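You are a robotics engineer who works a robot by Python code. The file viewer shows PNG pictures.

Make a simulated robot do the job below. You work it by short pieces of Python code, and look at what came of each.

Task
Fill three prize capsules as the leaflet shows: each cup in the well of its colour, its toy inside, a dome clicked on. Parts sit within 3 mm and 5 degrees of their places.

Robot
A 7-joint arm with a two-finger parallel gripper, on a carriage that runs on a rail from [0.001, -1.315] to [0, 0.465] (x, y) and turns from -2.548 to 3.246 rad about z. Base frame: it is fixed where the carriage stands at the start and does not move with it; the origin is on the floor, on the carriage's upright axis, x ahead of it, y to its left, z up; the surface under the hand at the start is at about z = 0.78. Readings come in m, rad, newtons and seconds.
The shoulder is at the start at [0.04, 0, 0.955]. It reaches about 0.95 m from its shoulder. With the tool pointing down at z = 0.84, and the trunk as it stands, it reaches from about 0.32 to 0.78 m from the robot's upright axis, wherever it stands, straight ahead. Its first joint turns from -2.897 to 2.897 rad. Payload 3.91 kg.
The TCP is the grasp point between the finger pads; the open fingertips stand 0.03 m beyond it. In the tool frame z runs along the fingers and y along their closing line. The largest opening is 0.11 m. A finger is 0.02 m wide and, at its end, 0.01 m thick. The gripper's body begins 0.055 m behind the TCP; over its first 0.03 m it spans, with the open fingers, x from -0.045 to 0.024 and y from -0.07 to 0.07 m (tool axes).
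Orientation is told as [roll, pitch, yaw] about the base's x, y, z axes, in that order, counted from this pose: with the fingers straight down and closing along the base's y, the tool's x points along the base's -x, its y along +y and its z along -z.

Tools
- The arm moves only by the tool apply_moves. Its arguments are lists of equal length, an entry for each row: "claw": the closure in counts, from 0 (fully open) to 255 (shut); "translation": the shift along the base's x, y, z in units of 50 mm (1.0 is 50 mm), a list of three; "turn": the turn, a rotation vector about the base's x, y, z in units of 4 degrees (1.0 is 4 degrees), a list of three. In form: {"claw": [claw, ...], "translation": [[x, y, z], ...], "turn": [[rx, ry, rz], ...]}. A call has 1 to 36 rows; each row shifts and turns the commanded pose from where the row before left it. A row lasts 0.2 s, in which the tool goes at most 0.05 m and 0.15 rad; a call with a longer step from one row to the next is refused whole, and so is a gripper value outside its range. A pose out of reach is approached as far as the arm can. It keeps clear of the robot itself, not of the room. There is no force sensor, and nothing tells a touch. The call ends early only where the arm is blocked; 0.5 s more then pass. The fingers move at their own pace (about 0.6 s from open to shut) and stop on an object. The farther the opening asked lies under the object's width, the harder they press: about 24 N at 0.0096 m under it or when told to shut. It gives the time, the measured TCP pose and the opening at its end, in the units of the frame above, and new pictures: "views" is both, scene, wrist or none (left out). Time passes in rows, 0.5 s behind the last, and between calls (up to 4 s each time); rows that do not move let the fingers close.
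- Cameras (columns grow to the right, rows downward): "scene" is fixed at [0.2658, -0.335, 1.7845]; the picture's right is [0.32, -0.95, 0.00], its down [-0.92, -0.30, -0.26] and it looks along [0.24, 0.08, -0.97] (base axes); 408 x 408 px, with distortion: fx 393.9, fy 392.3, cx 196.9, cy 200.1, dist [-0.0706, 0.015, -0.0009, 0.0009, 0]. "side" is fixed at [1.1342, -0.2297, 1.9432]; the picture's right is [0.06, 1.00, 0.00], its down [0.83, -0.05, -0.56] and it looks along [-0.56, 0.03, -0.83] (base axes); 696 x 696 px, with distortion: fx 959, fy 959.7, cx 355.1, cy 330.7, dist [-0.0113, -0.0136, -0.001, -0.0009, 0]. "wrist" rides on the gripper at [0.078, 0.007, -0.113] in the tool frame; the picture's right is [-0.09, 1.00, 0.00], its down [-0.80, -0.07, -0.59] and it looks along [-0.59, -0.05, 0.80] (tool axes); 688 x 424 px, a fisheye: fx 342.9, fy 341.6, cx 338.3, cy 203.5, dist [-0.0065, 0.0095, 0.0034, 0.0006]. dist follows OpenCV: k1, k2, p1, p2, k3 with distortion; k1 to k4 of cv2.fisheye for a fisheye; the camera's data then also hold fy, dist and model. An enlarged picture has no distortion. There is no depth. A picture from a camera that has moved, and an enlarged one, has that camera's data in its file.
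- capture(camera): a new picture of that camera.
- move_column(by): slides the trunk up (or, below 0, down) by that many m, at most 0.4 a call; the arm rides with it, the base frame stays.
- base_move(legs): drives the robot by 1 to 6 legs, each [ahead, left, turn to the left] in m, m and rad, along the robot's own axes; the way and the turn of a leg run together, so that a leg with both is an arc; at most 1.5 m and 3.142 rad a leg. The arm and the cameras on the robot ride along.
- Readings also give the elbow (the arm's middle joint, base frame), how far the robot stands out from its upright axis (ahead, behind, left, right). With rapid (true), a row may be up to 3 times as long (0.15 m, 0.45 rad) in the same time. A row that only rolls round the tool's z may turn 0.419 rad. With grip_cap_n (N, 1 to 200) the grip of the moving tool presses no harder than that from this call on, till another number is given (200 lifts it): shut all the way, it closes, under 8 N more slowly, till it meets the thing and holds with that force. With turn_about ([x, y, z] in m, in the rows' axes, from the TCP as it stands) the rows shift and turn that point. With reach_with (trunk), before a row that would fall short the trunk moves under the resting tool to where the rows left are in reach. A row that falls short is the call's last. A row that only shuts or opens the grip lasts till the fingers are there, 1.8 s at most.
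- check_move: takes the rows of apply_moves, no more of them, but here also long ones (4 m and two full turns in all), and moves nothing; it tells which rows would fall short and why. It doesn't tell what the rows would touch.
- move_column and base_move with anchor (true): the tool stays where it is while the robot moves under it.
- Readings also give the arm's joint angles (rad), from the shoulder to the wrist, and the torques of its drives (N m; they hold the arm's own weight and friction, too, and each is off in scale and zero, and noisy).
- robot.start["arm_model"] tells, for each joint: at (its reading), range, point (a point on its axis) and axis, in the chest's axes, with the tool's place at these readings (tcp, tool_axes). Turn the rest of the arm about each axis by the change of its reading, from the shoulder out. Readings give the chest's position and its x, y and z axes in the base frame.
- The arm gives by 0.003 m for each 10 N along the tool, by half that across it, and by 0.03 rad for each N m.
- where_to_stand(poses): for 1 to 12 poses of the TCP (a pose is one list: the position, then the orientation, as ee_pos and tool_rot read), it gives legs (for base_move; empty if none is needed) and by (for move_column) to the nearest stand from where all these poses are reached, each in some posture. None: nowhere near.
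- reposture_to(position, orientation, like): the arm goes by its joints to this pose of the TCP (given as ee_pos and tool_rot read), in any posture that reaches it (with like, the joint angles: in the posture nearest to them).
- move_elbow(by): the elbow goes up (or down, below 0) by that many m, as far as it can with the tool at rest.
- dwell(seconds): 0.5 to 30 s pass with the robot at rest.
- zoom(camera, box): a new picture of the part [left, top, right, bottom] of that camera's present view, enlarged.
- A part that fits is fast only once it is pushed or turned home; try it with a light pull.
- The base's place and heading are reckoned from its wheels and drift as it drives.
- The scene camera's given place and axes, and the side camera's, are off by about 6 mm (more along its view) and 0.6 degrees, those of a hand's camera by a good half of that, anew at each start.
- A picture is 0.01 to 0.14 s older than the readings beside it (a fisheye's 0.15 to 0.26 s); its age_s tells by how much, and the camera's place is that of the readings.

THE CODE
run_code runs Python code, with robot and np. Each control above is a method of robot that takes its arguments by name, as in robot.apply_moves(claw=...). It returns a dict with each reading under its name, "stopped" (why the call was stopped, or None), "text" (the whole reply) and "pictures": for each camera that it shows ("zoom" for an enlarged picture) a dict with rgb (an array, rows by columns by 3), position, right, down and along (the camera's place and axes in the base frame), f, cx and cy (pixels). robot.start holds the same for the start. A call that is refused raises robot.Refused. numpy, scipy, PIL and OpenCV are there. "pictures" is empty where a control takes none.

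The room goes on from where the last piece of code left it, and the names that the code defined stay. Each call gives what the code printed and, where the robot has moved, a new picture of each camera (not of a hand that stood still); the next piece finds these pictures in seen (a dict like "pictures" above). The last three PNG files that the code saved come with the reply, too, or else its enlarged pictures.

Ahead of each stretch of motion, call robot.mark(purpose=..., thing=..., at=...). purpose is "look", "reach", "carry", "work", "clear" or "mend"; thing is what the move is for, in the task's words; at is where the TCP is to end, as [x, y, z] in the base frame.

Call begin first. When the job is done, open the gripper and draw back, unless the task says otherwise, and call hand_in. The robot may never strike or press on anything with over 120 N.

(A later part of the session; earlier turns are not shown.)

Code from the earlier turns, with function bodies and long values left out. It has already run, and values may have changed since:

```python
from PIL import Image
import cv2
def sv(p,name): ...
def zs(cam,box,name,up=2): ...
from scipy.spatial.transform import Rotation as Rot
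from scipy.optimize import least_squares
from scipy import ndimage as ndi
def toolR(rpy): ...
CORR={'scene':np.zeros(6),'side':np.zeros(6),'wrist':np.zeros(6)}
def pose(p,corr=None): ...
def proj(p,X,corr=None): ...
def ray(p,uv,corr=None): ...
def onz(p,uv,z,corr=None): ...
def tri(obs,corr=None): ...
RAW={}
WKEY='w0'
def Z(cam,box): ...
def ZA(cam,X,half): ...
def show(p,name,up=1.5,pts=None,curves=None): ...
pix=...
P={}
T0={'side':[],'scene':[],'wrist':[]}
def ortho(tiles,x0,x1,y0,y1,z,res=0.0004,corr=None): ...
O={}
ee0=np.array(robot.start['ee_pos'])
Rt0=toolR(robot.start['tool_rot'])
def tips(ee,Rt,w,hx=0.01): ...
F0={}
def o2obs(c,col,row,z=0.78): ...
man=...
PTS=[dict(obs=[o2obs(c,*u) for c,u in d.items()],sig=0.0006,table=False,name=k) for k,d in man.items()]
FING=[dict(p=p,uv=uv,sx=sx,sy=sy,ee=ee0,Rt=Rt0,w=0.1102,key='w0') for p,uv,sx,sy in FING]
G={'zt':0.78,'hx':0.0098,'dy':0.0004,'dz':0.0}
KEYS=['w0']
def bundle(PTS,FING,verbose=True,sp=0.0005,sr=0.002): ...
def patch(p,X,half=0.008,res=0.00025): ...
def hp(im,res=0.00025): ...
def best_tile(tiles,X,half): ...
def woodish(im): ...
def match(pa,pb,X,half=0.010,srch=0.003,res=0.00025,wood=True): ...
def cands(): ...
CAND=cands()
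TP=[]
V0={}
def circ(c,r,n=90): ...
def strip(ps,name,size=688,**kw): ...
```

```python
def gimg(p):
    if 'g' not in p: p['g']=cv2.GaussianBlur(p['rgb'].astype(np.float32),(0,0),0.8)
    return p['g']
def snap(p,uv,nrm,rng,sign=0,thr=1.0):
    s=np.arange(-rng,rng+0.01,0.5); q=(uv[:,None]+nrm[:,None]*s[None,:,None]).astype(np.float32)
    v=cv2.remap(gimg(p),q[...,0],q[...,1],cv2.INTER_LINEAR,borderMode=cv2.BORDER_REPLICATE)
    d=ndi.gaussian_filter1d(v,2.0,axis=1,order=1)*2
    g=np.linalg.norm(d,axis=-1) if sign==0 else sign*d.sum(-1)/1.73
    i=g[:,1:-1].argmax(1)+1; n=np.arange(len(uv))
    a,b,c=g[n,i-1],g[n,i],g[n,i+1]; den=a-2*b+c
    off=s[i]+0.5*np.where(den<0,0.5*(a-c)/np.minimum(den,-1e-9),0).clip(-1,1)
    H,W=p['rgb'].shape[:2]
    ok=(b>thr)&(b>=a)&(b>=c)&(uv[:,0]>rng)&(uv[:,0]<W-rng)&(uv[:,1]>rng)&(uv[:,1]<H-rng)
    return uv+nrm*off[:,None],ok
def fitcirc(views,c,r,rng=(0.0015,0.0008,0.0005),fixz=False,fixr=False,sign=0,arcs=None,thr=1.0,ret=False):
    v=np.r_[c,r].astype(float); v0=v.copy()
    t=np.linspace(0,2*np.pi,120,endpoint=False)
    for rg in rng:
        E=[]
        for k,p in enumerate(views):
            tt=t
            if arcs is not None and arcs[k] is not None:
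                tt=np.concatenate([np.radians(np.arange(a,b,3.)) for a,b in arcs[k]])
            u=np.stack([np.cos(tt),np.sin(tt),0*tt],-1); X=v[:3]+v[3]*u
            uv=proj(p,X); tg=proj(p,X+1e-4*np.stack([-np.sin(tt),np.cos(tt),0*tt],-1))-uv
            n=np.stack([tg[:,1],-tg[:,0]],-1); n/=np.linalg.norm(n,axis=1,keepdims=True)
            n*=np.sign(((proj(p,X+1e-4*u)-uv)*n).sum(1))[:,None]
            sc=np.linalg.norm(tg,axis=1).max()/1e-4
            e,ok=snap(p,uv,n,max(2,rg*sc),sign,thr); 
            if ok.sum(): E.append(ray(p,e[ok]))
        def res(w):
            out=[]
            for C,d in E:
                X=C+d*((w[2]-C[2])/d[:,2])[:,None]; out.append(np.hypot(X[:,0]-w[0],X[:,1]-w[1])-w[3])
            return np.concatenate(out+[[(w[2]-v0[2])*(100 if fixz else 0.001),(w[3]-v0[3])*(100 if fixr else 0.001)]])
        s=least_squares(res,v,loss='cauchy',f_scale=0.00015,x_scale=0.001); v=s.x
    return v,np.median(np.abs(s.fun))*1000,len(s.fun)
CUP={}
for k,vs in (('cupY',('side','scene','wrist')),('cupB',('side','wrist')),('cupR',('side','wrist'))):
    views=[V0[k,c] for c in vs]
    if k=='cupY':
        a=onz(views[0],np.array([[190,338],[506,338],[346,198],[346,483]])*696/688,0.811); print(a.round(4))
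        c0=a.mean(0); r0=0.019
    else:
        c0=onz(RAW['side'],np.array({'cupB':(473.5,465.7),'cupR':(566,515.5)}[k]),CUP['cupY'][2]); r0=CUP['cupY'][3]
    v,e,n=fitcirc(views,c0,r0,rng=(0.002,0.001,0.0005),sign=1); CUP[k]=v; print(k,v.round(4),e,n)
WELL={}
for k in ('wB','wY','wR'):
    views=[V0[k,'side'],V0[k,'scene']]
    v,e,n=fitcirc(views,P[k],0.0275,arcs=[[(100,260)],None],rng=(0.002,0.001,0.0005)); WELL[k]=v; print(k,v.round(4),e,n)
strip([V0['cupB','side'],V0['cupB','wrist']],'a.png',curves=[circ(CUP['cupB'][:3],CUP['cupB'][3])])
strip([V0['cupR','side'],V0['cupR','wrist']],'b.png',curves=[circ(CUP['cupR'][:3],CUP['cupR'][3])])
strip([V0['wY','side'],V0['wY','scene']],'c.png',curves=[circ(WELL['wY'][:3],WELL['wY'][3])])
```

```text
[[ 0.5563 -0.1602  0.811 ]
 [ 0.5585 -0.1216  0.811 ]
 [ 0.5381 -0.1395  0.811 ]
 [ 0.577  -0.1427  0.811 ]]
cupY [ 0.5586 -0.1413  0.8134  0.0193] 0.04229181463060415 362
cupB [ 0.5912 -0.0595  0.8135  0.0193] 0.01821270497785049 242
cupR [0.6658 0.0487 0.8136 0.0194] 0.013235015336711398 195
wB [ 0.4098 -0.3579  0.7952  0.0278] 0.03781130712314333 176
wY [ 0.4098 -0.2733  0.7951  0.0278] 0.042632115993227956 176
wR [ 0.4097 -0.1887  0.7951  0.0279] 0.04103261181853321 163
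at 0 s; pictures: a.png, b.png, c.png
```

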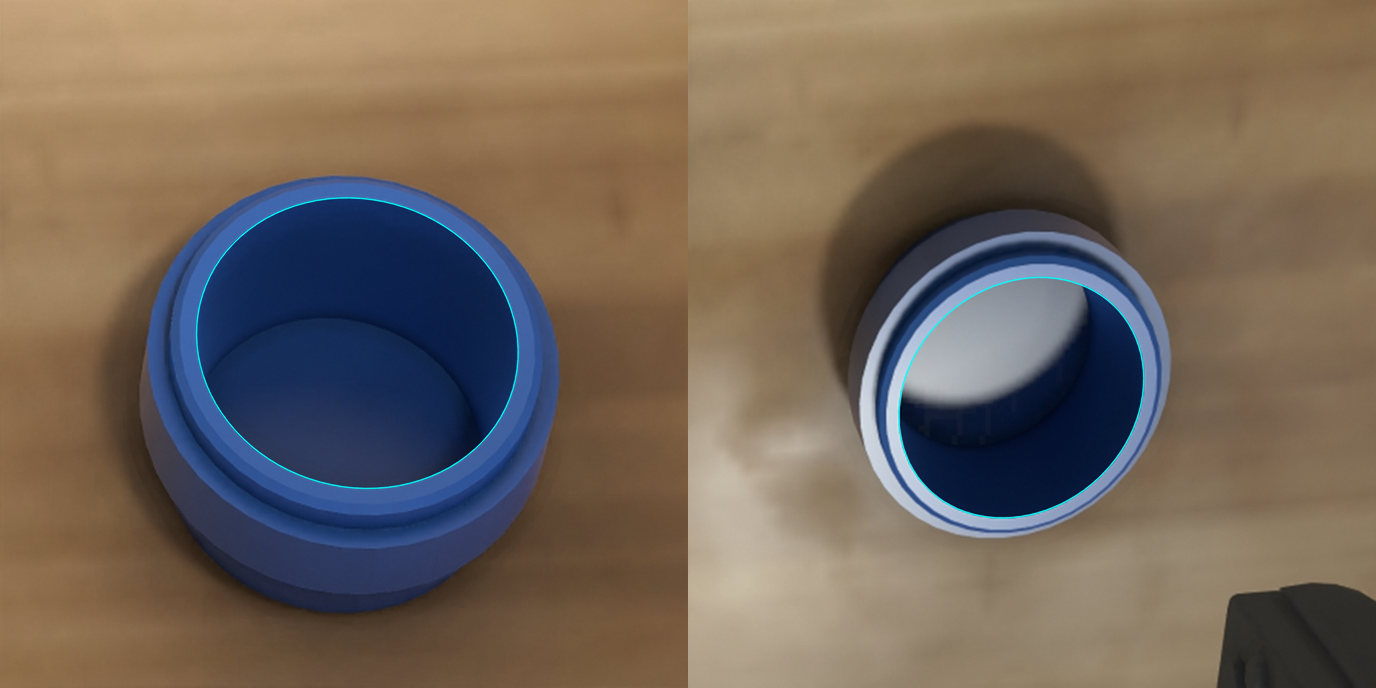

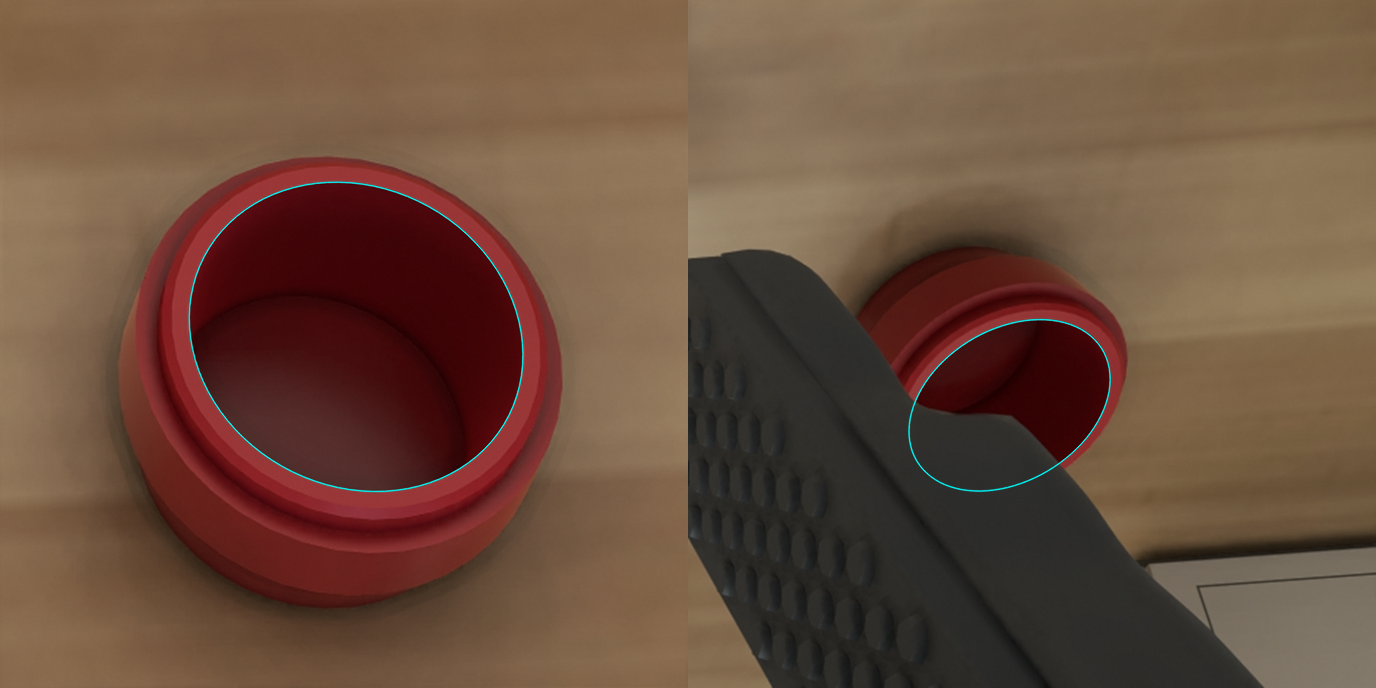

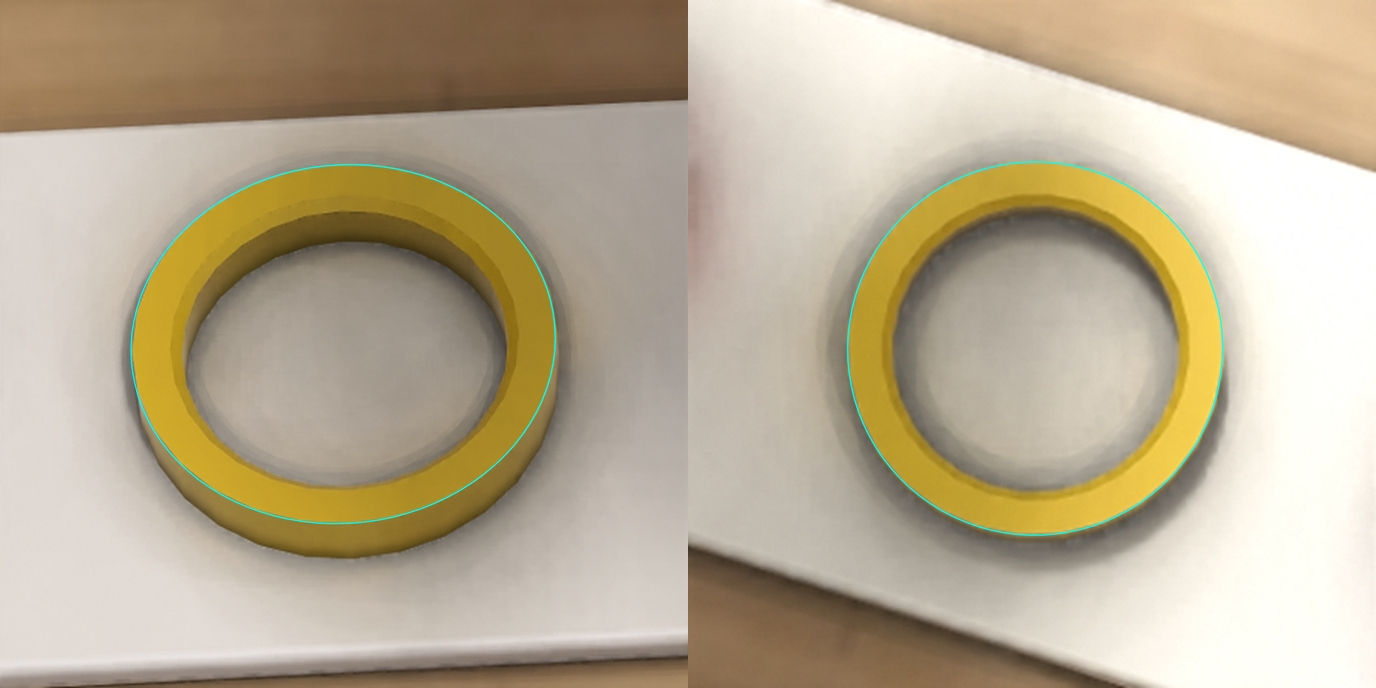

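```python
def prof(obs,c):
    def res(w): return [np.hypot(*(onz(p,np.array(uv,float),w[1])[:2]-c[:2]))-w[0] for p,uv in obs]
    s=least_squares(res,[0.02,0.80],x_scale=0.001); return (s.x[0]*1000).round(1),((s.x[1]-G['zt'])*1000).round(1),np.abs(s.fun).max().round(4)
k=696/688
ps,pw=V0['cupY','side'],V0['cupY','wrist']
S=lambda *a:[(ps,np.array(u)*k) for u in a]; Wr=lambda *a:[(pw,np.array(u)-[688,0]) for u in a]
c=CUP['cupY']
print('lip top outer',prof(S((340,497),(172,338),(521,340))+Wr((1035,221)),c))
print('lip max',prof(S((340,508),(163,343),(530,345))+Wr((1035,210)),c))
print('shoulder',prof(S((340,541),(142,360),(548,370))+Wr((1035,187)),c))
print('body low',prof(S((342,589),(141,410))+Wr((1035,169)),c))
print('foot',prof(S((342,610),(250,587),(440,582)),c))
print('floor',prof(S((340,320),(220,372),(455,370))+Wr((1032,437),(922,320),(1143,320)),c))
ps=V0['wY','side'];c=WELL['wY']
print('well chamfer top',prof(S((345,195),(172,345),(516,345),(340,489)),c))
print('well chamfer low',prof(S((345,211),(185,350),(507,345)),c))
print('well floor',prof(S((345,241),(188,380),(507,370)),c))
print('well outer low',prof(S((345,558),(140,400),(557,375)),c))
# domes: silhouettes
strip([V0['domeB','side'],V0['domeB','scene']],'a.png')
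strip([V0['domeC','side'],V0['domeC','wrist']],'b.png')
strip([V0['domeA','scene'],V0['domeC','scene']],'c.png')
```

```text
lip top outer (np.float64(21.3), np.float64(32.4), np.float64(0.0001))
lip max (np.float64(22.4), np.float64(31.7), np.float64(0.0002))
shoulder (np.float64(24.8), np.float64(27.7), np.float64(0.0001))
body low (np.float64(24.6), np.float64(14.0), np.float64(0.0))
foot (np.float64(21.7), np.float64(2.2), np.float64(0.0))
floor (np.float64(17.8), np.float64(3.8), np.float64(0.0005))
well chamfer top (np.float64(22.7), np.float64(14.6), np.float64(0.0003))
well chamfer low (np.float64(21.2), np.float64(13.1), np.float64(0.0004))
well floor (np.float64(21.1), np.float64(6.0), np.float64(0.0002))
well outer low (np.float64(27.6), np.float64(5.1), np.float64(0.0003))
at 0 s; pictures: a.png, b.png, c.png
```

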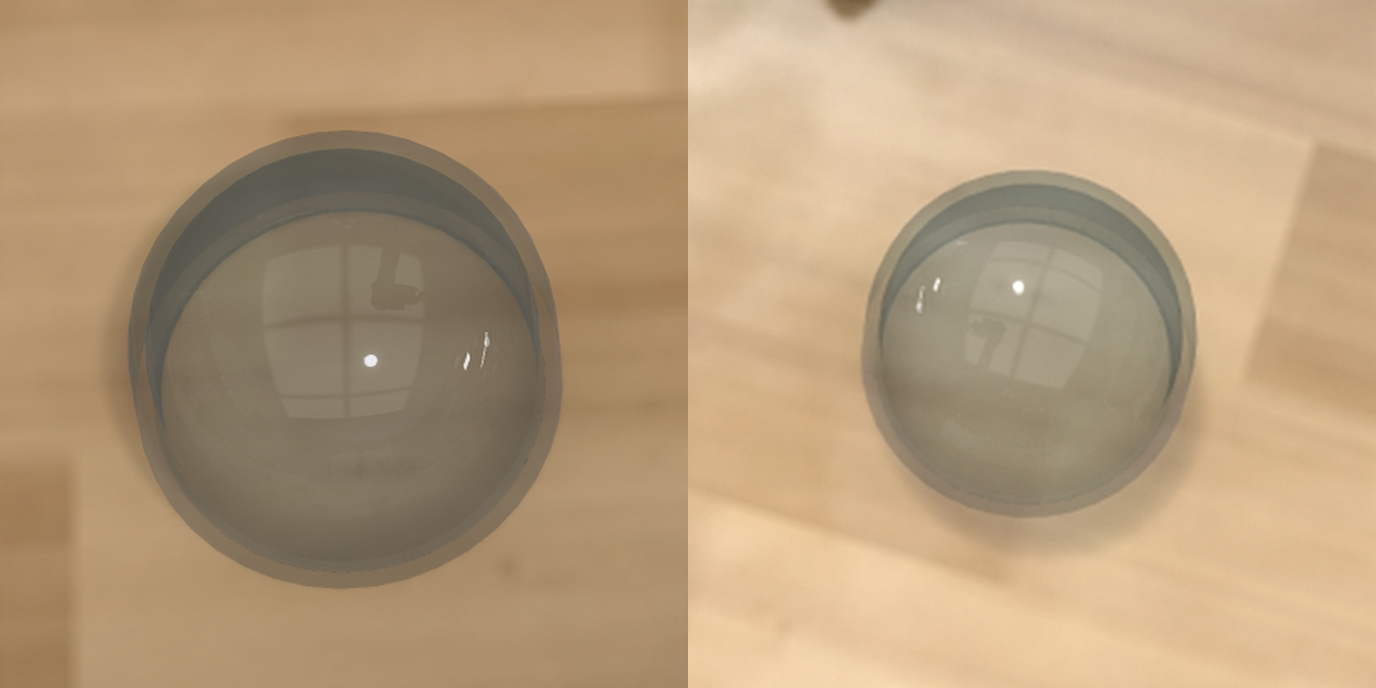

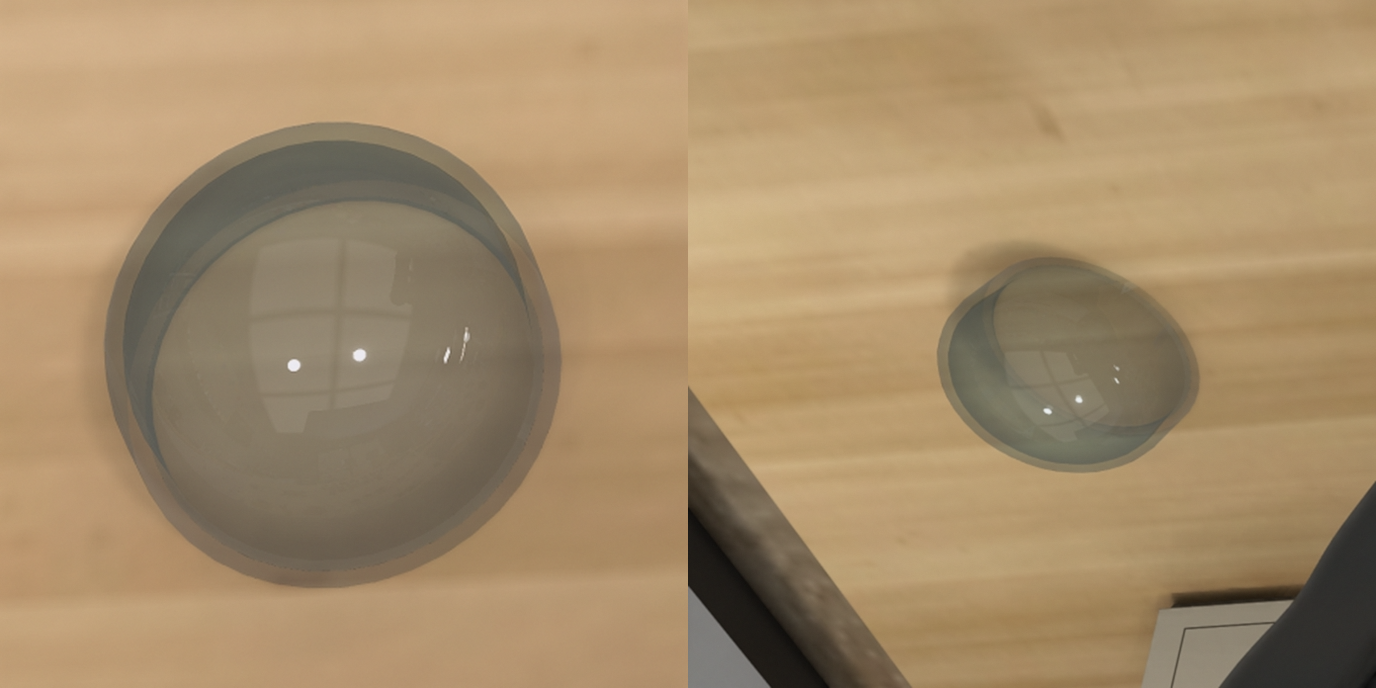

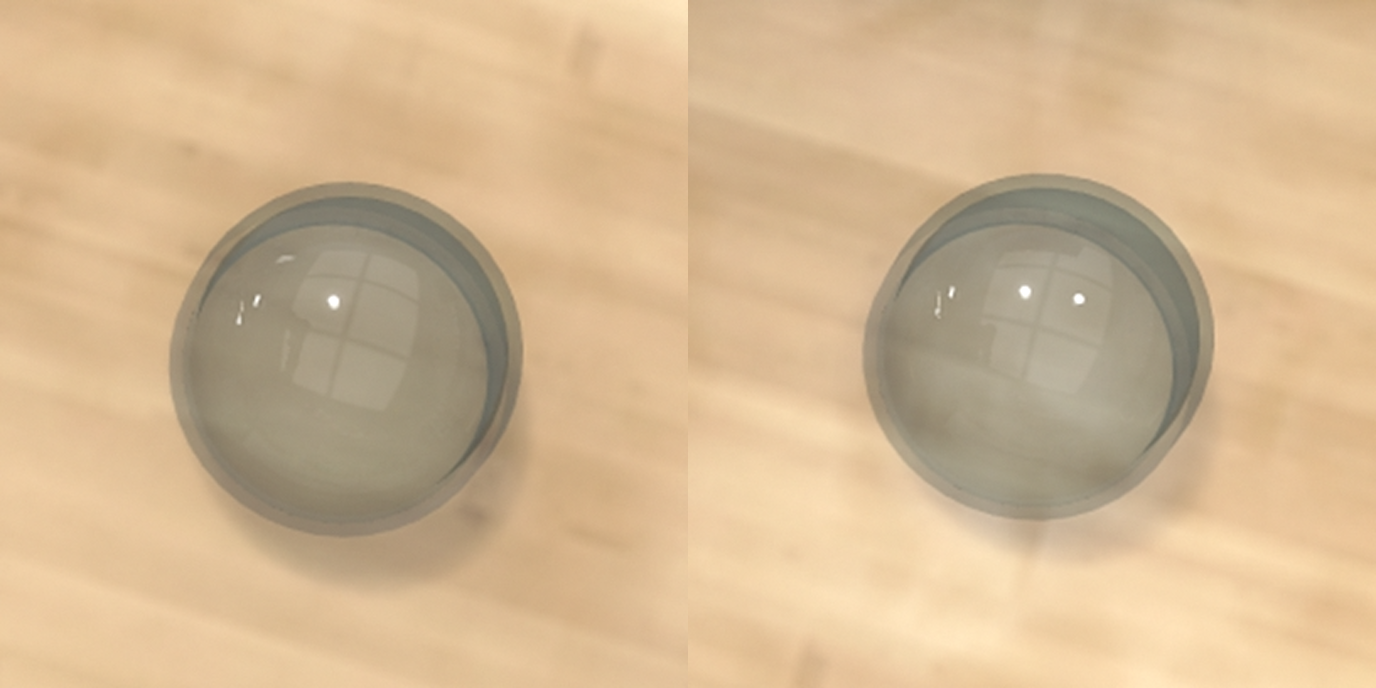

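```python
def dome_pts(c,R,h1,hc,axis=None):
    t=np.linspace(0,2*np.pi,180,endpoint=False); ph=np.linspace(0,np.pi/2,40)
    rz=[(R,0)]+[(R*np.cos(a),h1+hc*np.sin(a)) for a in ph]
    L=np.concatenate([np.stack([r*np.cos(t),r*np.sin(t),z+0*t],-1) for r,z in rz])
    if axis is not None: L=Rot.from_rotvec(np.r_[axis,0]).apply(L)
    return L+c
ANG=np.linspace(0,2*np.pi,90,endpoint=False); NRM=np.stack([np.cos(ANG),np.sin(ANG)],-1)
def sil(p,X):
    uv=proj(p,X); d=uv@NRM.T; i=d.argmax(0); return uv[i],d.max(0)
def pxscale(p,c): return np.linalg.norm(proj(p,np.array(c)+pose(p)[1][:,0]*1e-3)-proj(p,np.array(c)))/1e-3
def fitdome(views,c,shape,free=(0,1),rng=(0.0015,0.0008,0.0005),masks=None,thr=1.0,tilt=(0,0)):
    v=np.r_[c,shape,tilt].astype(float); free=list(free)
    mk=lambda w:dome_pts(w[:3],*w[3:6],axis=w[6:8])
    for rg in rng:
        E=[]
        for k,p in enumerate(views):
            uv,_=sil(p,mk(v)); sc=pxscale(p,v[:3]); e,ok=snap(p,uv,NRM,max(2,rg*sc),0,thr)
            if masks is not None and masks[k] is not None: ok&=masks[k](uv,np.degrees(ANG))
            E.append(((e*NRM).sum(1),ok,sc))
        def res(w):
            u=v.copy();u[free]=w; X=mk(u)
            return np.concatenate([((sil(p,X)[1]-d)/sc)[ok] for p,(d,ok,sc) in zip(views,E)])
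        s=least_squares(res,v[free],loss='cauchy',f_scale=0.00015,x_scale=0.001); v[free]=s.x
    return v,np.median(np.abs(s.fun))*1000,len(s.fun)
def silcurve(p,v):
    X=dome_pts(v[:3],*v[3:6],axis=v[6:8]); uv=proj(p,X); i=(uv@NRM.T).argmax(0); return X[np.r_[i,i[0]]]
DOME={}
for k in ('domeA','domeB','domeC'):
    views=[V0[k,c] for c in ('side','scene','wrist')]
    v,e,n=fitdome(views,np.r_[P[k][:2],G['zt']],(0.0255,0.012,0.018),free=(0,1,3,4,5),rng=(0.003,0.002,0.001,0.0005)); DOME[k]=v; print(k,v.round(4),e,n)
ims=[show(V0['domeA',c],None,500/V0['domeA',c]['rgb'].shape[0],curves=[silcurve(V0['domeA',c],DOME['domeA'])]) for c in ('side','scene','wrist')]
Image.fromarray(np.hstack(ims)).save('a.png')
VT={}
for k in ('duck','star','die'):
    for c,h in (('side',18),('scene',10),('wrist',22)):
        VT[k,c]=ZA(c,P[k],h)
strip([VT['duck',c] for c in ('side','scene','wrist')],'b.png',size=500)
strip([VT['star',c] for c in ('side','scene','wrist')],'c.png',size=500)
```

```text
domeA [ 0.5262 -0.4072  0.7807  0.0259  0.0132  0.0215  0.      0.    ] 0.0527908624583934 270
domeB [ 0.6216 -0.2908  0.7807  0.0258  0.0132  0.0216  0.      0.    ] 0.039746374529224575 262
domeC [ 0.6455 -0.4498  0.7807  0.0258  0.0136  0.021   0.      0.    ] 0.03306514186382036 270
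at 0 s; pictures: a.png, b.png, c.png
```

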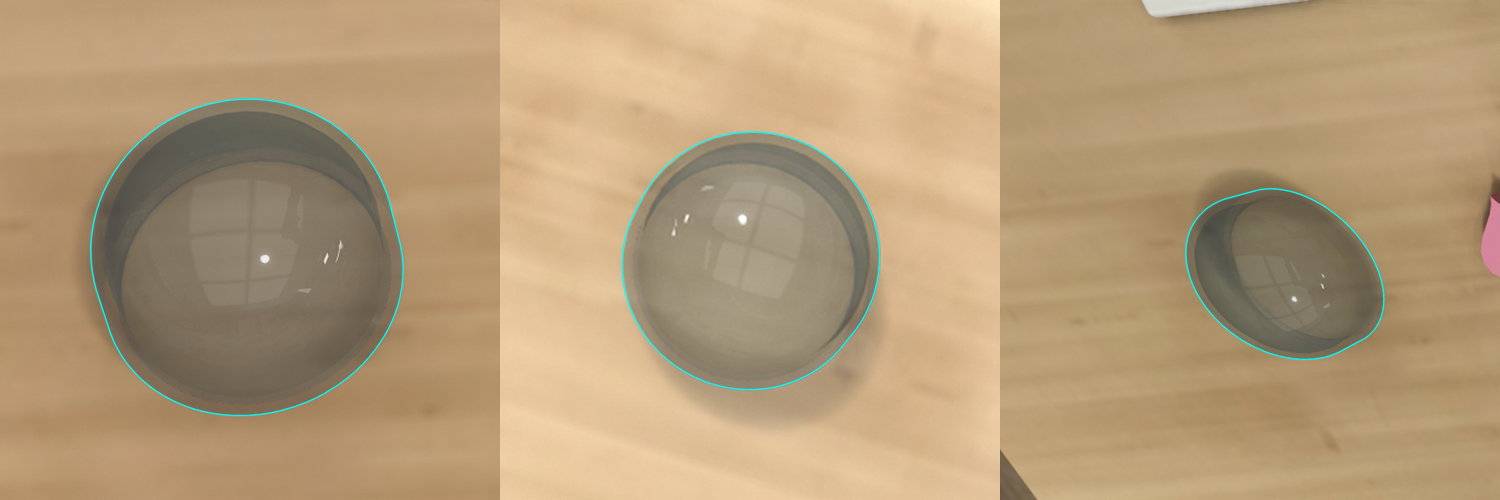

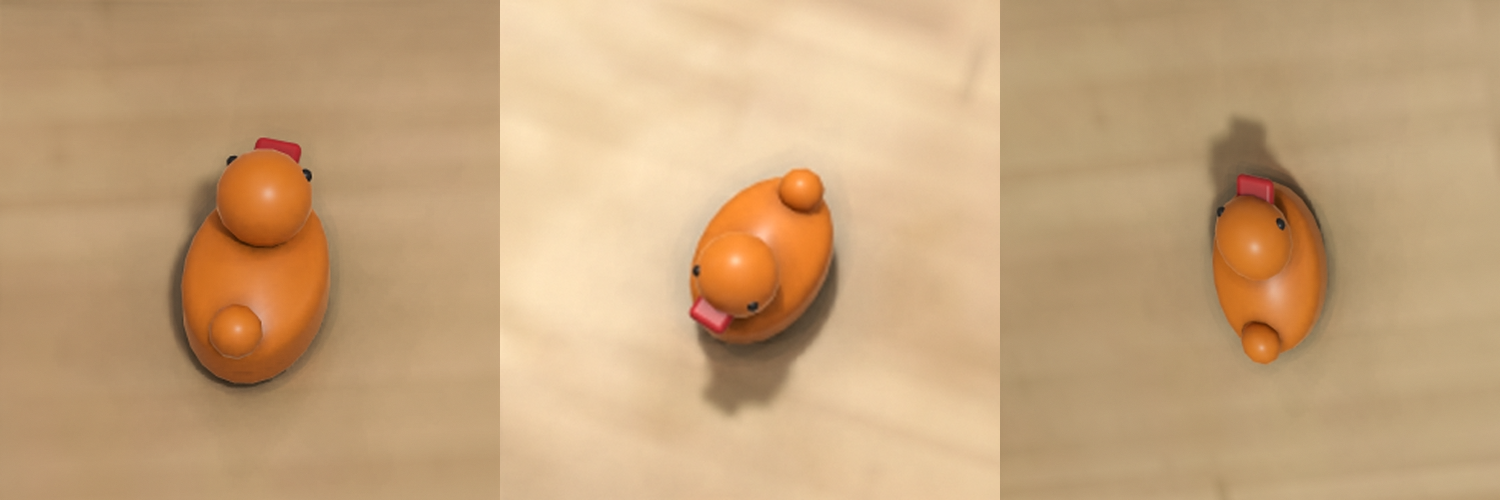

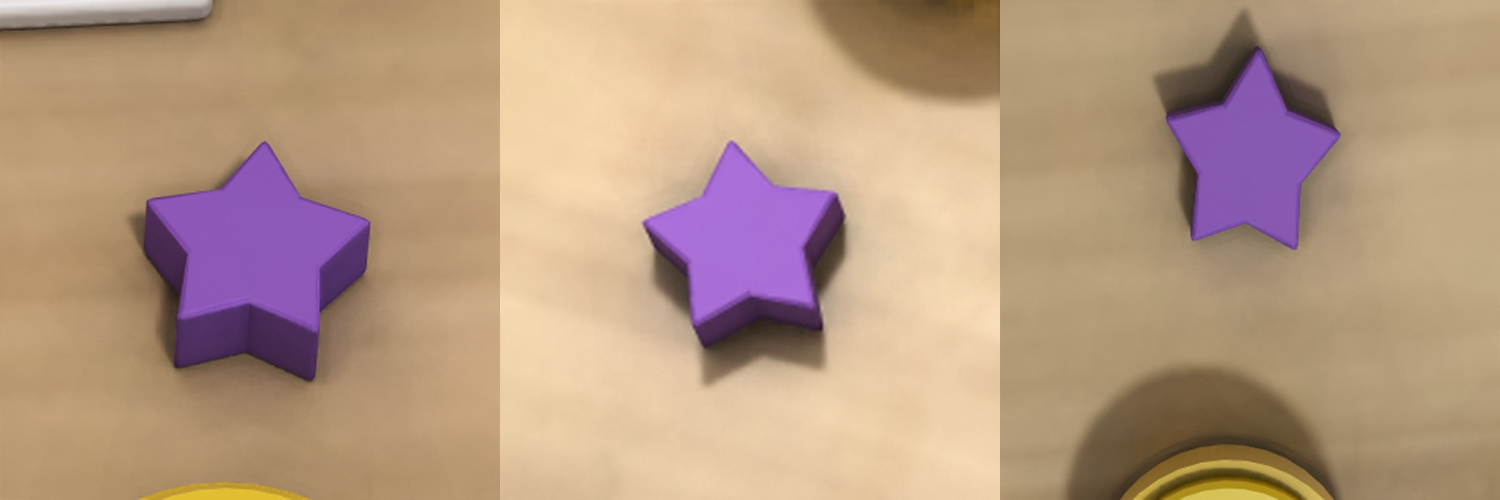

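```python
def T3(k,*uvs):
    obs=[]
    for i,(c,uv) in enumerate(zip(('side','scene','wrist'),uvs)):
        if uv is None: continue
        p=VT[k,c]; s=p['rgb'].shape[0]/500
        obs.append((p,(np.array(uv,float)-[500*i,0]+0.5)*s-0.5))
    X,e=tri(obs); print(k,X.round(4),(np.array(e)*1000).round(2)); return X
head=T3('duck',(264.5,198),(738,274),(1253.5,238)); tail=T3('duck',(235.5,332),(801,190.5),(1261,342)); beak=T3('duck',(279,143),(706,322),(1256,178))
body=T3('duck',(256,287),(762,259),(1270,268))
eL=T3('duck',(232,160),(753,307),(1220,211)); eR=T3('duck',(307,175),(696,270),(1280,224))
print('duck heading',np.degrees(np.arctan2(*(beak-tail)[[1,0]])),np.degrees(np.arctan2(*(head-tail)[[1,0]])))
st=[T3('star',(265,141),(696,322),(1259,46))]
st=[onz(VT['star','side'],(np.array(u)+0.5)*696/500-0.5,0.7925) for u in [(265,141),(370,222),(319,331),(178,319),(147,201)]]
sw=[onz(VT['star','wrist'],(np.array(u)-[1000,0]+0.5)*688/500-0.5,0.7925) for u in [(1259,47),(1341,133),(1298,249),(1192,240),(1167,119)]]
for s in (st,sw):
    s=np.array(s); c=s.mean(0); print(c.round(4),np.linalg.norm(s-c,axis=1).round(4),np.degrees(np.arctan2((s-c)[:,1],(s-c)[:,0])).round(1)%72)
print(onz(VT['star','side'],(np.array([314,380])+0.5)*696/500-0.5,G['zt']).round(4),st[2].round(4))
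strip([VT['die',c] for c in ('side','scene','wrist')],'a.png',size=500)
pl=Z('scene',[262,123,304,147])
k=408/1020
src=(np.array([[125,276],[932,513],[848,714],[54,479]])+0.5)*k-0.5
Hm=cv2.getPerspectiveTransform(src.astype(np.float32),np.float32([[50,50],[50+276*4.5,50],[50+276*4.5,50+83*4.5],[50,50+83*4.5]]))
Image.fromarray(cv2.warpPerspective(pl['rgb'],Hm,(1350,480),flags=cv2.INTER_CUBIC)).save('b.png')
zs('scene',[238,62,290,114],'c.png',2)
```

```text
duck [ 0.4954 -0.2351  0.7987] [0.2  0.21 0.1 ]
duck [ 0.5112 -0.2394  0.7932] [0.13 0.14 0.07]
duck [ 0.4873 -0.2328  0.7981] [0.13 0.28 0.21]
duck [ 0.5012 -0.2366  0.7865] [0.13 0.13 0.13]
duck [ 0.491  -0.2389  0.801 ] [0.16 0.17 0.13]
duck [ 0.4936 -0.2295  0.801 ] [0.13 0.13 0.13]
duck heading 164.58343512464165 164.70450874878267
star [ 0.4776 -0.1297  0.794 ] [0.18 0.5  0.44]
[ 0.4915 -0.1318  0.7925] [0.0149 0.0148 0.0149 0.015  0.0149] [26.7 26.4 27.6 26.4 27. ]
[ 0.4923 -0.1318  0.7925] [0.0151 0.015  0.0151 0.015  0.0149] [27.5 26.8 27.3 26.5 27.2]
[ 0.5052 -0.1251  0.7807] [ 0.5047 -0.1249  0.7925]
at 0 s; pictures: a.png, b.png, c.png
```

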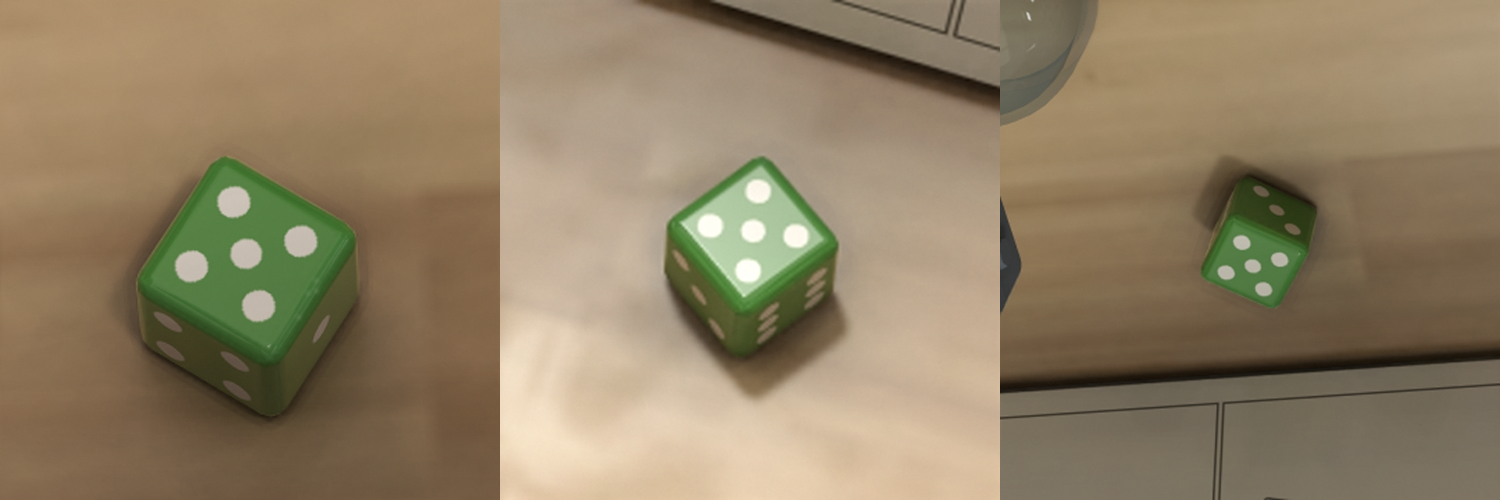

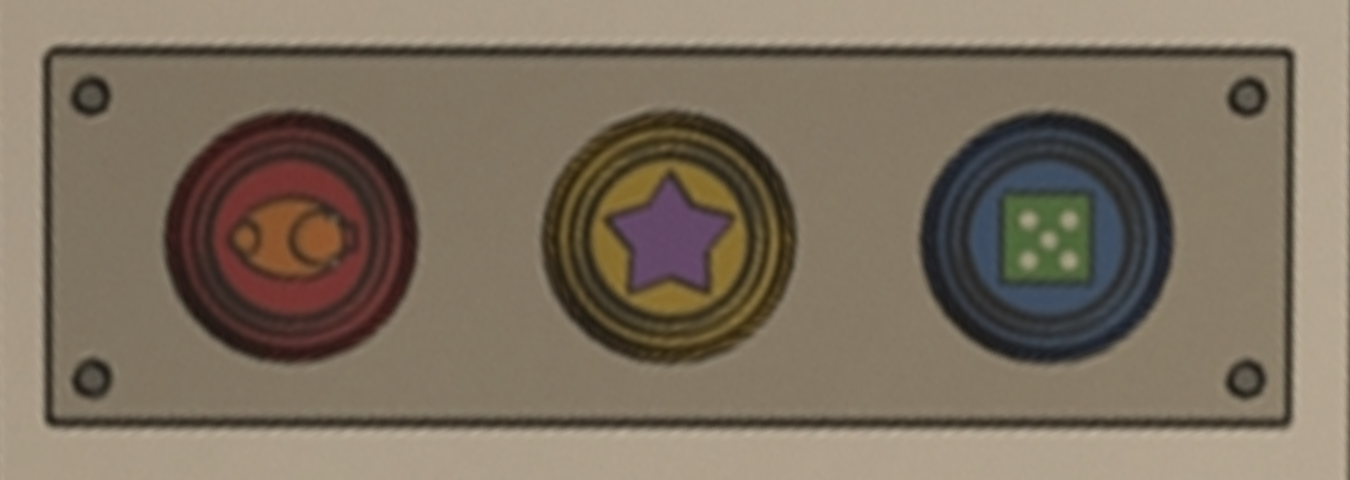

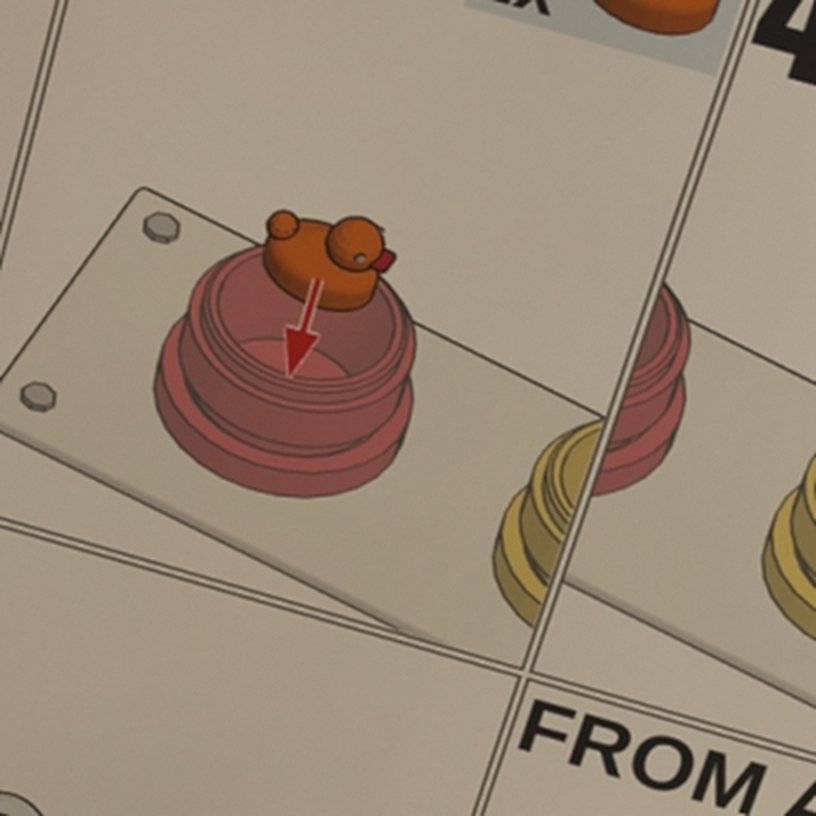

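```python
dc=T3('die',(246,253.5),(753,231),(1252.5,266.5))
d1=T3('die',(233.5,202),(748,270.5),(1241.5,242.5)); d2=T3('die',(301,241),(710,226),(1279.5,259.5)); d3=T3('die',(258.5,305.5),(758,191),(1263.5,289)); d4=T3('die',(191.5,266),(796,236),(1226,272.5))
e=(d2-d1)+(d3-d4); print('edge dir',np.degrees(np.arctan2(e[1],e[0]))); e=(d3-d2)+(d4-d1); print('edge dir',np.degrees(np.arctan2(e[1],e[0])))
print('3-face centre',T3('die',None,(699,295),(1276.5,210)))
for a,b in (((543,633),(162,10)),((93,654),(339,56)),((152,592),(297,158))):
    print(tri([(RAW['side'],np.array(a,float)),(RAW['scene'],np.array(b,float))]))
print(onz(RAW['side'],np.array([[493,576],[152,592],[618,567]],float),G['zt']))
zs('side',[330,170,500,380],'a.png',1.3)
zs('side',[470,520,696,696],'b.png',1.3)
zs('scene',[90,60,200,180],'c.png',2)
```

```text
die [ 0.6859 -0.2407  0.8005] [0.1  0.3  0.25]
die [ 0.6795 -0.2419  0.8005] [0.09 0.23 0.19]
die [ 0.6847 -0.2343  0.8005] [0.11 0.28 0.22]
die [ 0.6922 -0.2395  0.8005] [0.08 0.24 0.19]
die [ 0.687  -0.247   0.8005] [0.1  0.27 0.21]
edge dir 55.67360926533378
edge dir -34.49088089244135
die [ 0.6778 -0.2352  0.7901] [0.24 0.24]
3-face centre [ 0.67784125 -0.2351566   0.79014203]
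(array([ 0.87611615, -0.05063285,  1.04023917]), [np.float64(0.0006855174211428109), np.float64(0.0006855174211429068)])
(array([ 0.87518055, -0.46679838,  1.04675841]), [np.float64(0.00036579113838102704), np.float64(0.0003657911383811699)])
(array([ 0.72793096, -0.47051263,  0.78859878]), [np.float64(0.0003168570397698791), np.float64(0.00031685703976984283)])
[[ 0.72736001 -0.04910789  0.78068145]
 [ 0.72513629 -0.47249449  0.78068145]
 [ 0.72453924  0.10848636  0.78068145]]
at 0 s; pictures: a.png, b.png, c.png
```

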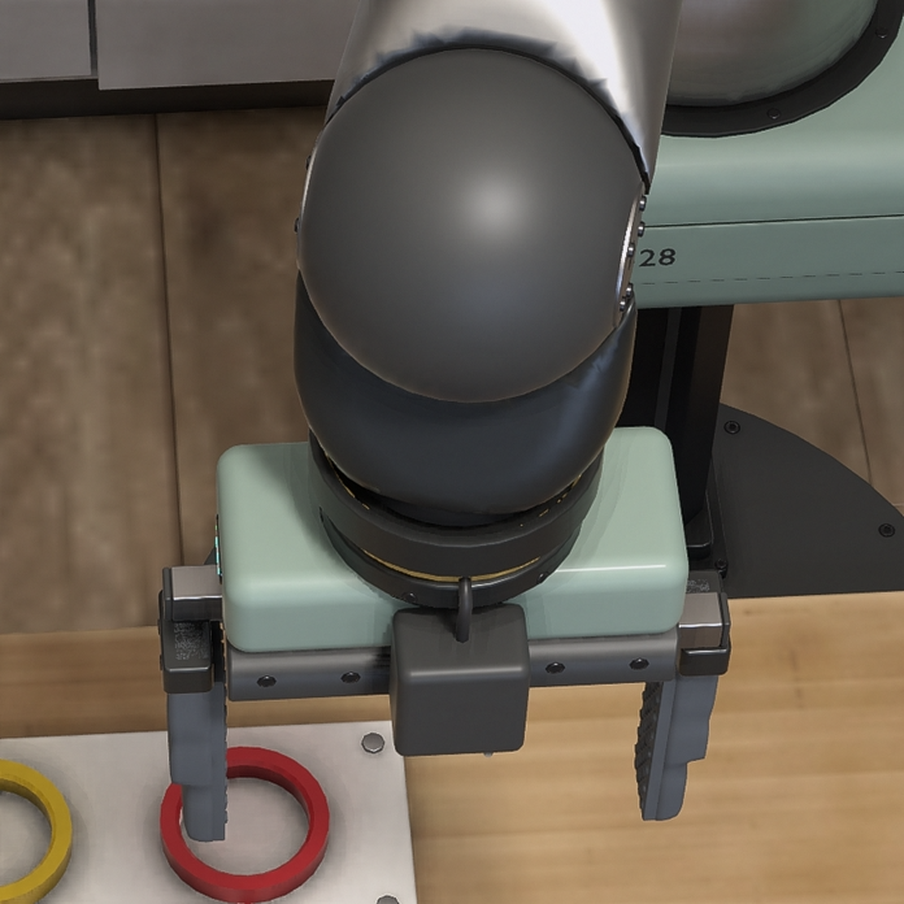

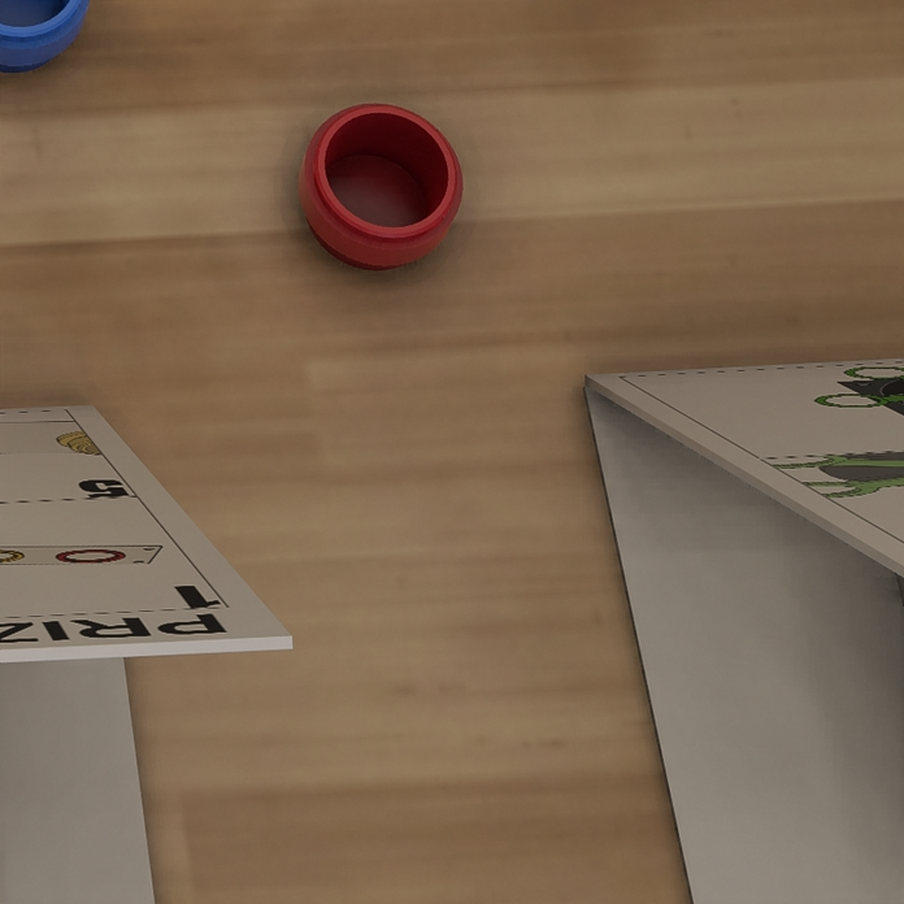

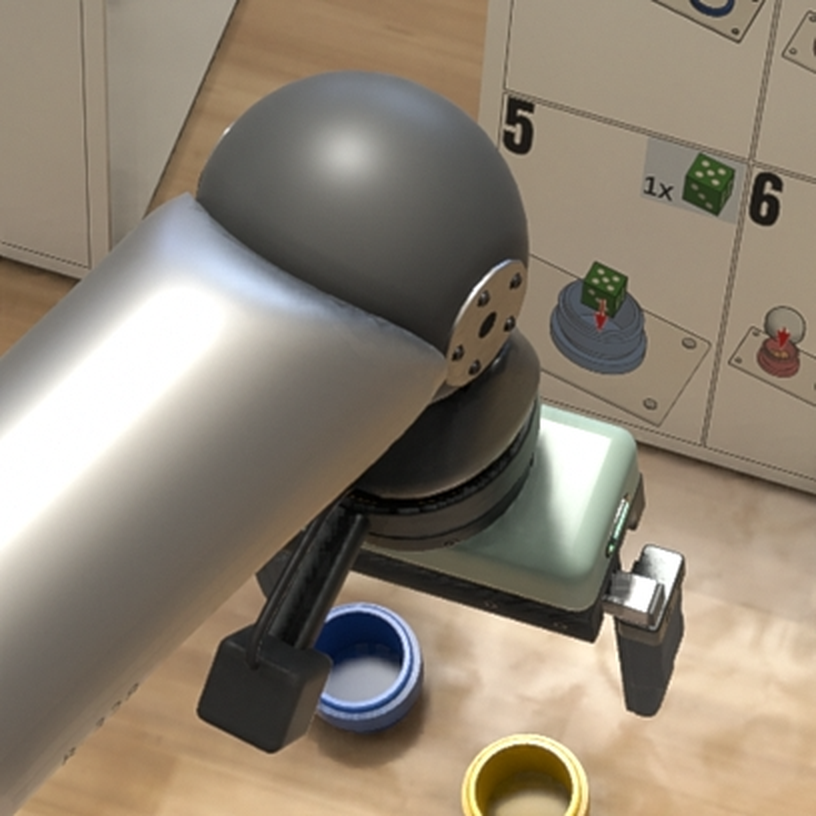

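```python
LAST=dict(robot.start)
CMD={'p':np.array(robot.start['ee_pos'],float),'yaw':0.0,'claw':0}
def clawof(w): return int(round(np.clip(255*(1-w/0.1102),0,255)))
def curve(pts,rad=0.04):
    pts=[np.array(p,float) for p in pts]; out=[pts[0]]
    for i in range(1,len(pts)-1):
        a,b,c=pts[i-1:i+2]; la,lc=np.linalg.norm(a-b),np.linalg.norm(c-b)
        r=rad[i-1] if hasattr(rad,'__len__') else rad
        ra=min(r,la*(1 if i==1 else .5)); rc=min(r,lc*(1 if i==len(pts)-2 else .5))
        A=b+(a-b)/la*ra; Cc=b+(c-b)/lc*rc
        for t in np.linspace(0,1,25): out.append((1-t)**2*A+2*t*(1-t)*b+t*t*Cc)
    out.append(pts[-1]); out=np.array(out)
    s=np.r_[0,np.cumsum(np.linalg.norm(np.diff(out,axis=0),axis=1))]
    return out,s
def sm(u): u=np.clip(u,0,1); return u*u*(3-2*u)
def plan(pts,yaw=None,width=None,v=0.18,rad=0.04,yr=(0,1),cr=(0,0.5),n=None,nmin=3):
    out,s=curve([CMD['p']]+list(pts),rad); L=s[-1]
    y1=CMD['yaw'] if yaw is None else np.radians(yaw); dy=y1-CMD['yaw']
    c1=CMD['claw'] if width is None else clawof(width)
    N=n or max(nmin,int(np.ceil(L/v/0.2*1.35)))
    while True:
        t=np.arange(N+1)/N
        tt=np.linspace(0,1,401); vel=np.minimum(sm(tt/0.25+0.02),sm((1-tt)/0.3+0.02)); u=np.r_[0,np.cumsum((vel[1:]+vel[:-1])/2)]; u/=u[-1]
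        f=np.interp(t,tt,u)
        Pp=np.stack([np.interp(f*L,s,out[:,i]) for i in range(3)],-1)
        fy=np.clip((t-yr[0])/(yr[1]-yr[0]),0,1); Y=CMD['yaw']+dy*np.interp(fy,tt,u)
        if np.linalg.norm(np.diff(Pp,axis=0),axis=1).max()<0.049 and np.abs(np.diff(Y)).max()<0.145: break
        N+=1
    Cl=np.round(CMD['claw']+(c1-CMD['claw'])*np.clip((t-cr[0])/(cr[1]-cr[0]),0,1)).astype(int)
    rows=dict(claw=[int(c) for c in Cl[1:]],translation=(np.diff(Pp,axis=0)/0.05).round(5).tolist(),turn=[[0,0,round(float(np.degrees(a)/4),5)] for a in np.diff(Y)])
    return rows,dict(p=Pp[-1],yaw=y1,claw=c1)
NK=[0]; LOG=[]
def after(r):
    global LAST,WKEY
    LAST=r; NK[0]+=1; WKEY='w%d'%NK[0]
    LOG.append(dict(key=WKEY,cmd=dict(CMD),ee=np.array(r['ee_pos']),rot=np.array(r['tool_rot']),w=r['gripper_width'],q=r['joint angles'],tau=r['joint torques']))
    print(WKEY,'t',r['time'],'stopped',r['stopped'],'ee',r['ee_pos'],'rot',r['tool_rot'],'w',r['gripper_width'],'ee-cmd mm',((np.array(r['ee_pos'])-CMD['p'])*1000).round(1),'tau',r['joint torques'])
def run(rows,end,**kw):
    r=robot.apply_moves(**rows,**kw); CMD.update(end); after(r)
    if r['stopped']: print(r['text'])
    return r
def go(pts,cap=None,**kw):
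    rows,end=plan(pts,**kw); return run(rows,end,**({'grip_cap_n':cap} if cap else {}))
def grip(width,cap=None):
    c=clawof(width); return run(dict(claw=[c],translation=[[0,0,0]],turn=[[0,0,0]]),dict(claw=c),**({'grip_cap_n':cap} if cap else {}))
def cap_all():
    for c in ('wrist','side','scene'):
        RAW[c]=dict(robot.capture(camera=c)['pictures'][c],cam=c)
    RAW['wrist']['key']=WKEY
for name,p,yw in (('cupR',[0.666,0.049,0.823],0),('die',[0.686,-0.241,0.82],-34),('wR',[0.41,-0.189,0.85],90),('wB',[0.41,-0.358,0.83],0),('domeA',[0.526,-0.407,0.812],0),('domeB',[0.622,-0.291,0.812],0),('domeC',[0.6455,-0.45,0.812],0)):
    r=robot.check_move(claw=[0],translation=[((np.array(p)-CMD['p'])/0.05).tolist()],turn=[[0,0,yw/4]]); print(name,r['text'])
```

```text
cupR every row is in reach
die every row is in reach
wR every row is in reach
wB every row is in reach
domeA every row is in reach
domeB every row is in reach
domeC would fall short: row 1 (row 1: the arm is stretched; short by 0.023 m and 0.0 rad; no clear posture reaches the last pose from here; it does with the tool turned by [0.0, -0.524, 0.0] rad about the base axes; with reach_with the robot looks for a place from which the rows are in reach)
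at 0 s; pictures: scene, wrist, side
```

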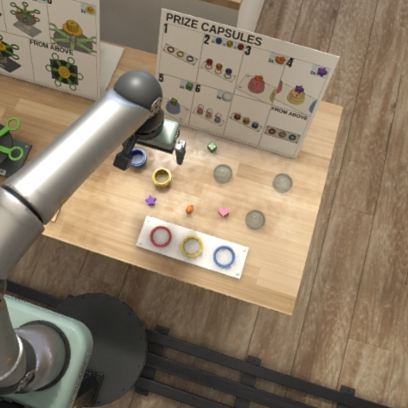

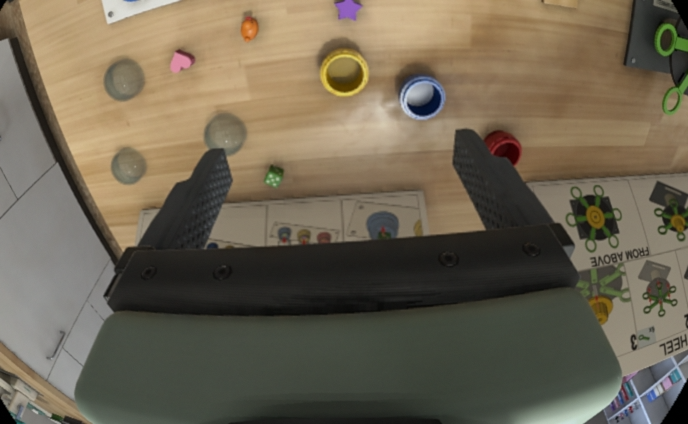

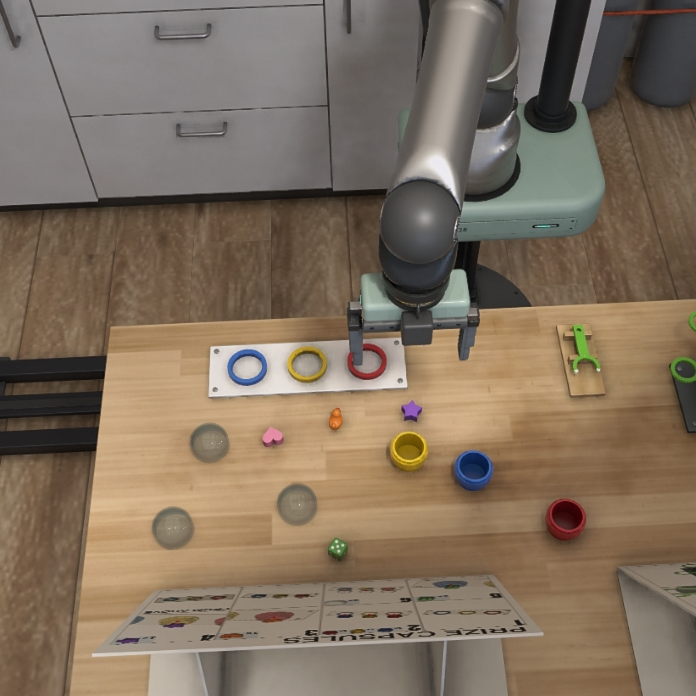

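```python
c=CUP['cupY']
robot.mark(purpose="reach",thing="yellow cup",at=[float(c[0]),float(c[1]),0.823])
r=go([[c[0],c[1],0.93],[c[0],c[1],0.862]],width=0.072,v=0.2)
print(r['text'])
```

```text
w1 t 1.9 stopped None ee [0.5579, -0.1424, 0.8612] rot [0.0, 0.002, 0.001] w 0.0718 ee-cmd mm [-0.7 -1.1 -0.8] tau [-0.33, -20.65, 1.45, -6.55, 0.0, -0.16, 0.17]
time: 1.9
ee_pos: [0.5579, -0.1424, 0.8612]
tool_rot: [0.0, 0.002, 0.001]
gripper_width: 0.0718
joint angles: [0.258, 0.55, -0.012, 1.688, 0.007, 0.908, -0.272]
joint torques: [-0.33, -20.65, 1.45, -6.55, 0.0, -0.16, 0.17]
elbow: [0.262, -0.0595, 1.2599]
joints allow a turn about the tool's z of: [4.014, -3.491]
trunk travel left (down, up): [-0.4, 0.19]
robot x, y, heading: [0.0003, -0.0003, -0.001]
stands out: [0.612, 0.209, 0.675, 1.525]
chest position: [0.0001, -0.0002, 0.9563]
chest axes: [[1.0, 0.0, 0.0], [0.0, 1.0, 0.0], [0.0, 0.0, 1.0]]
at 2 s; pictures: scene, wrist, side
```

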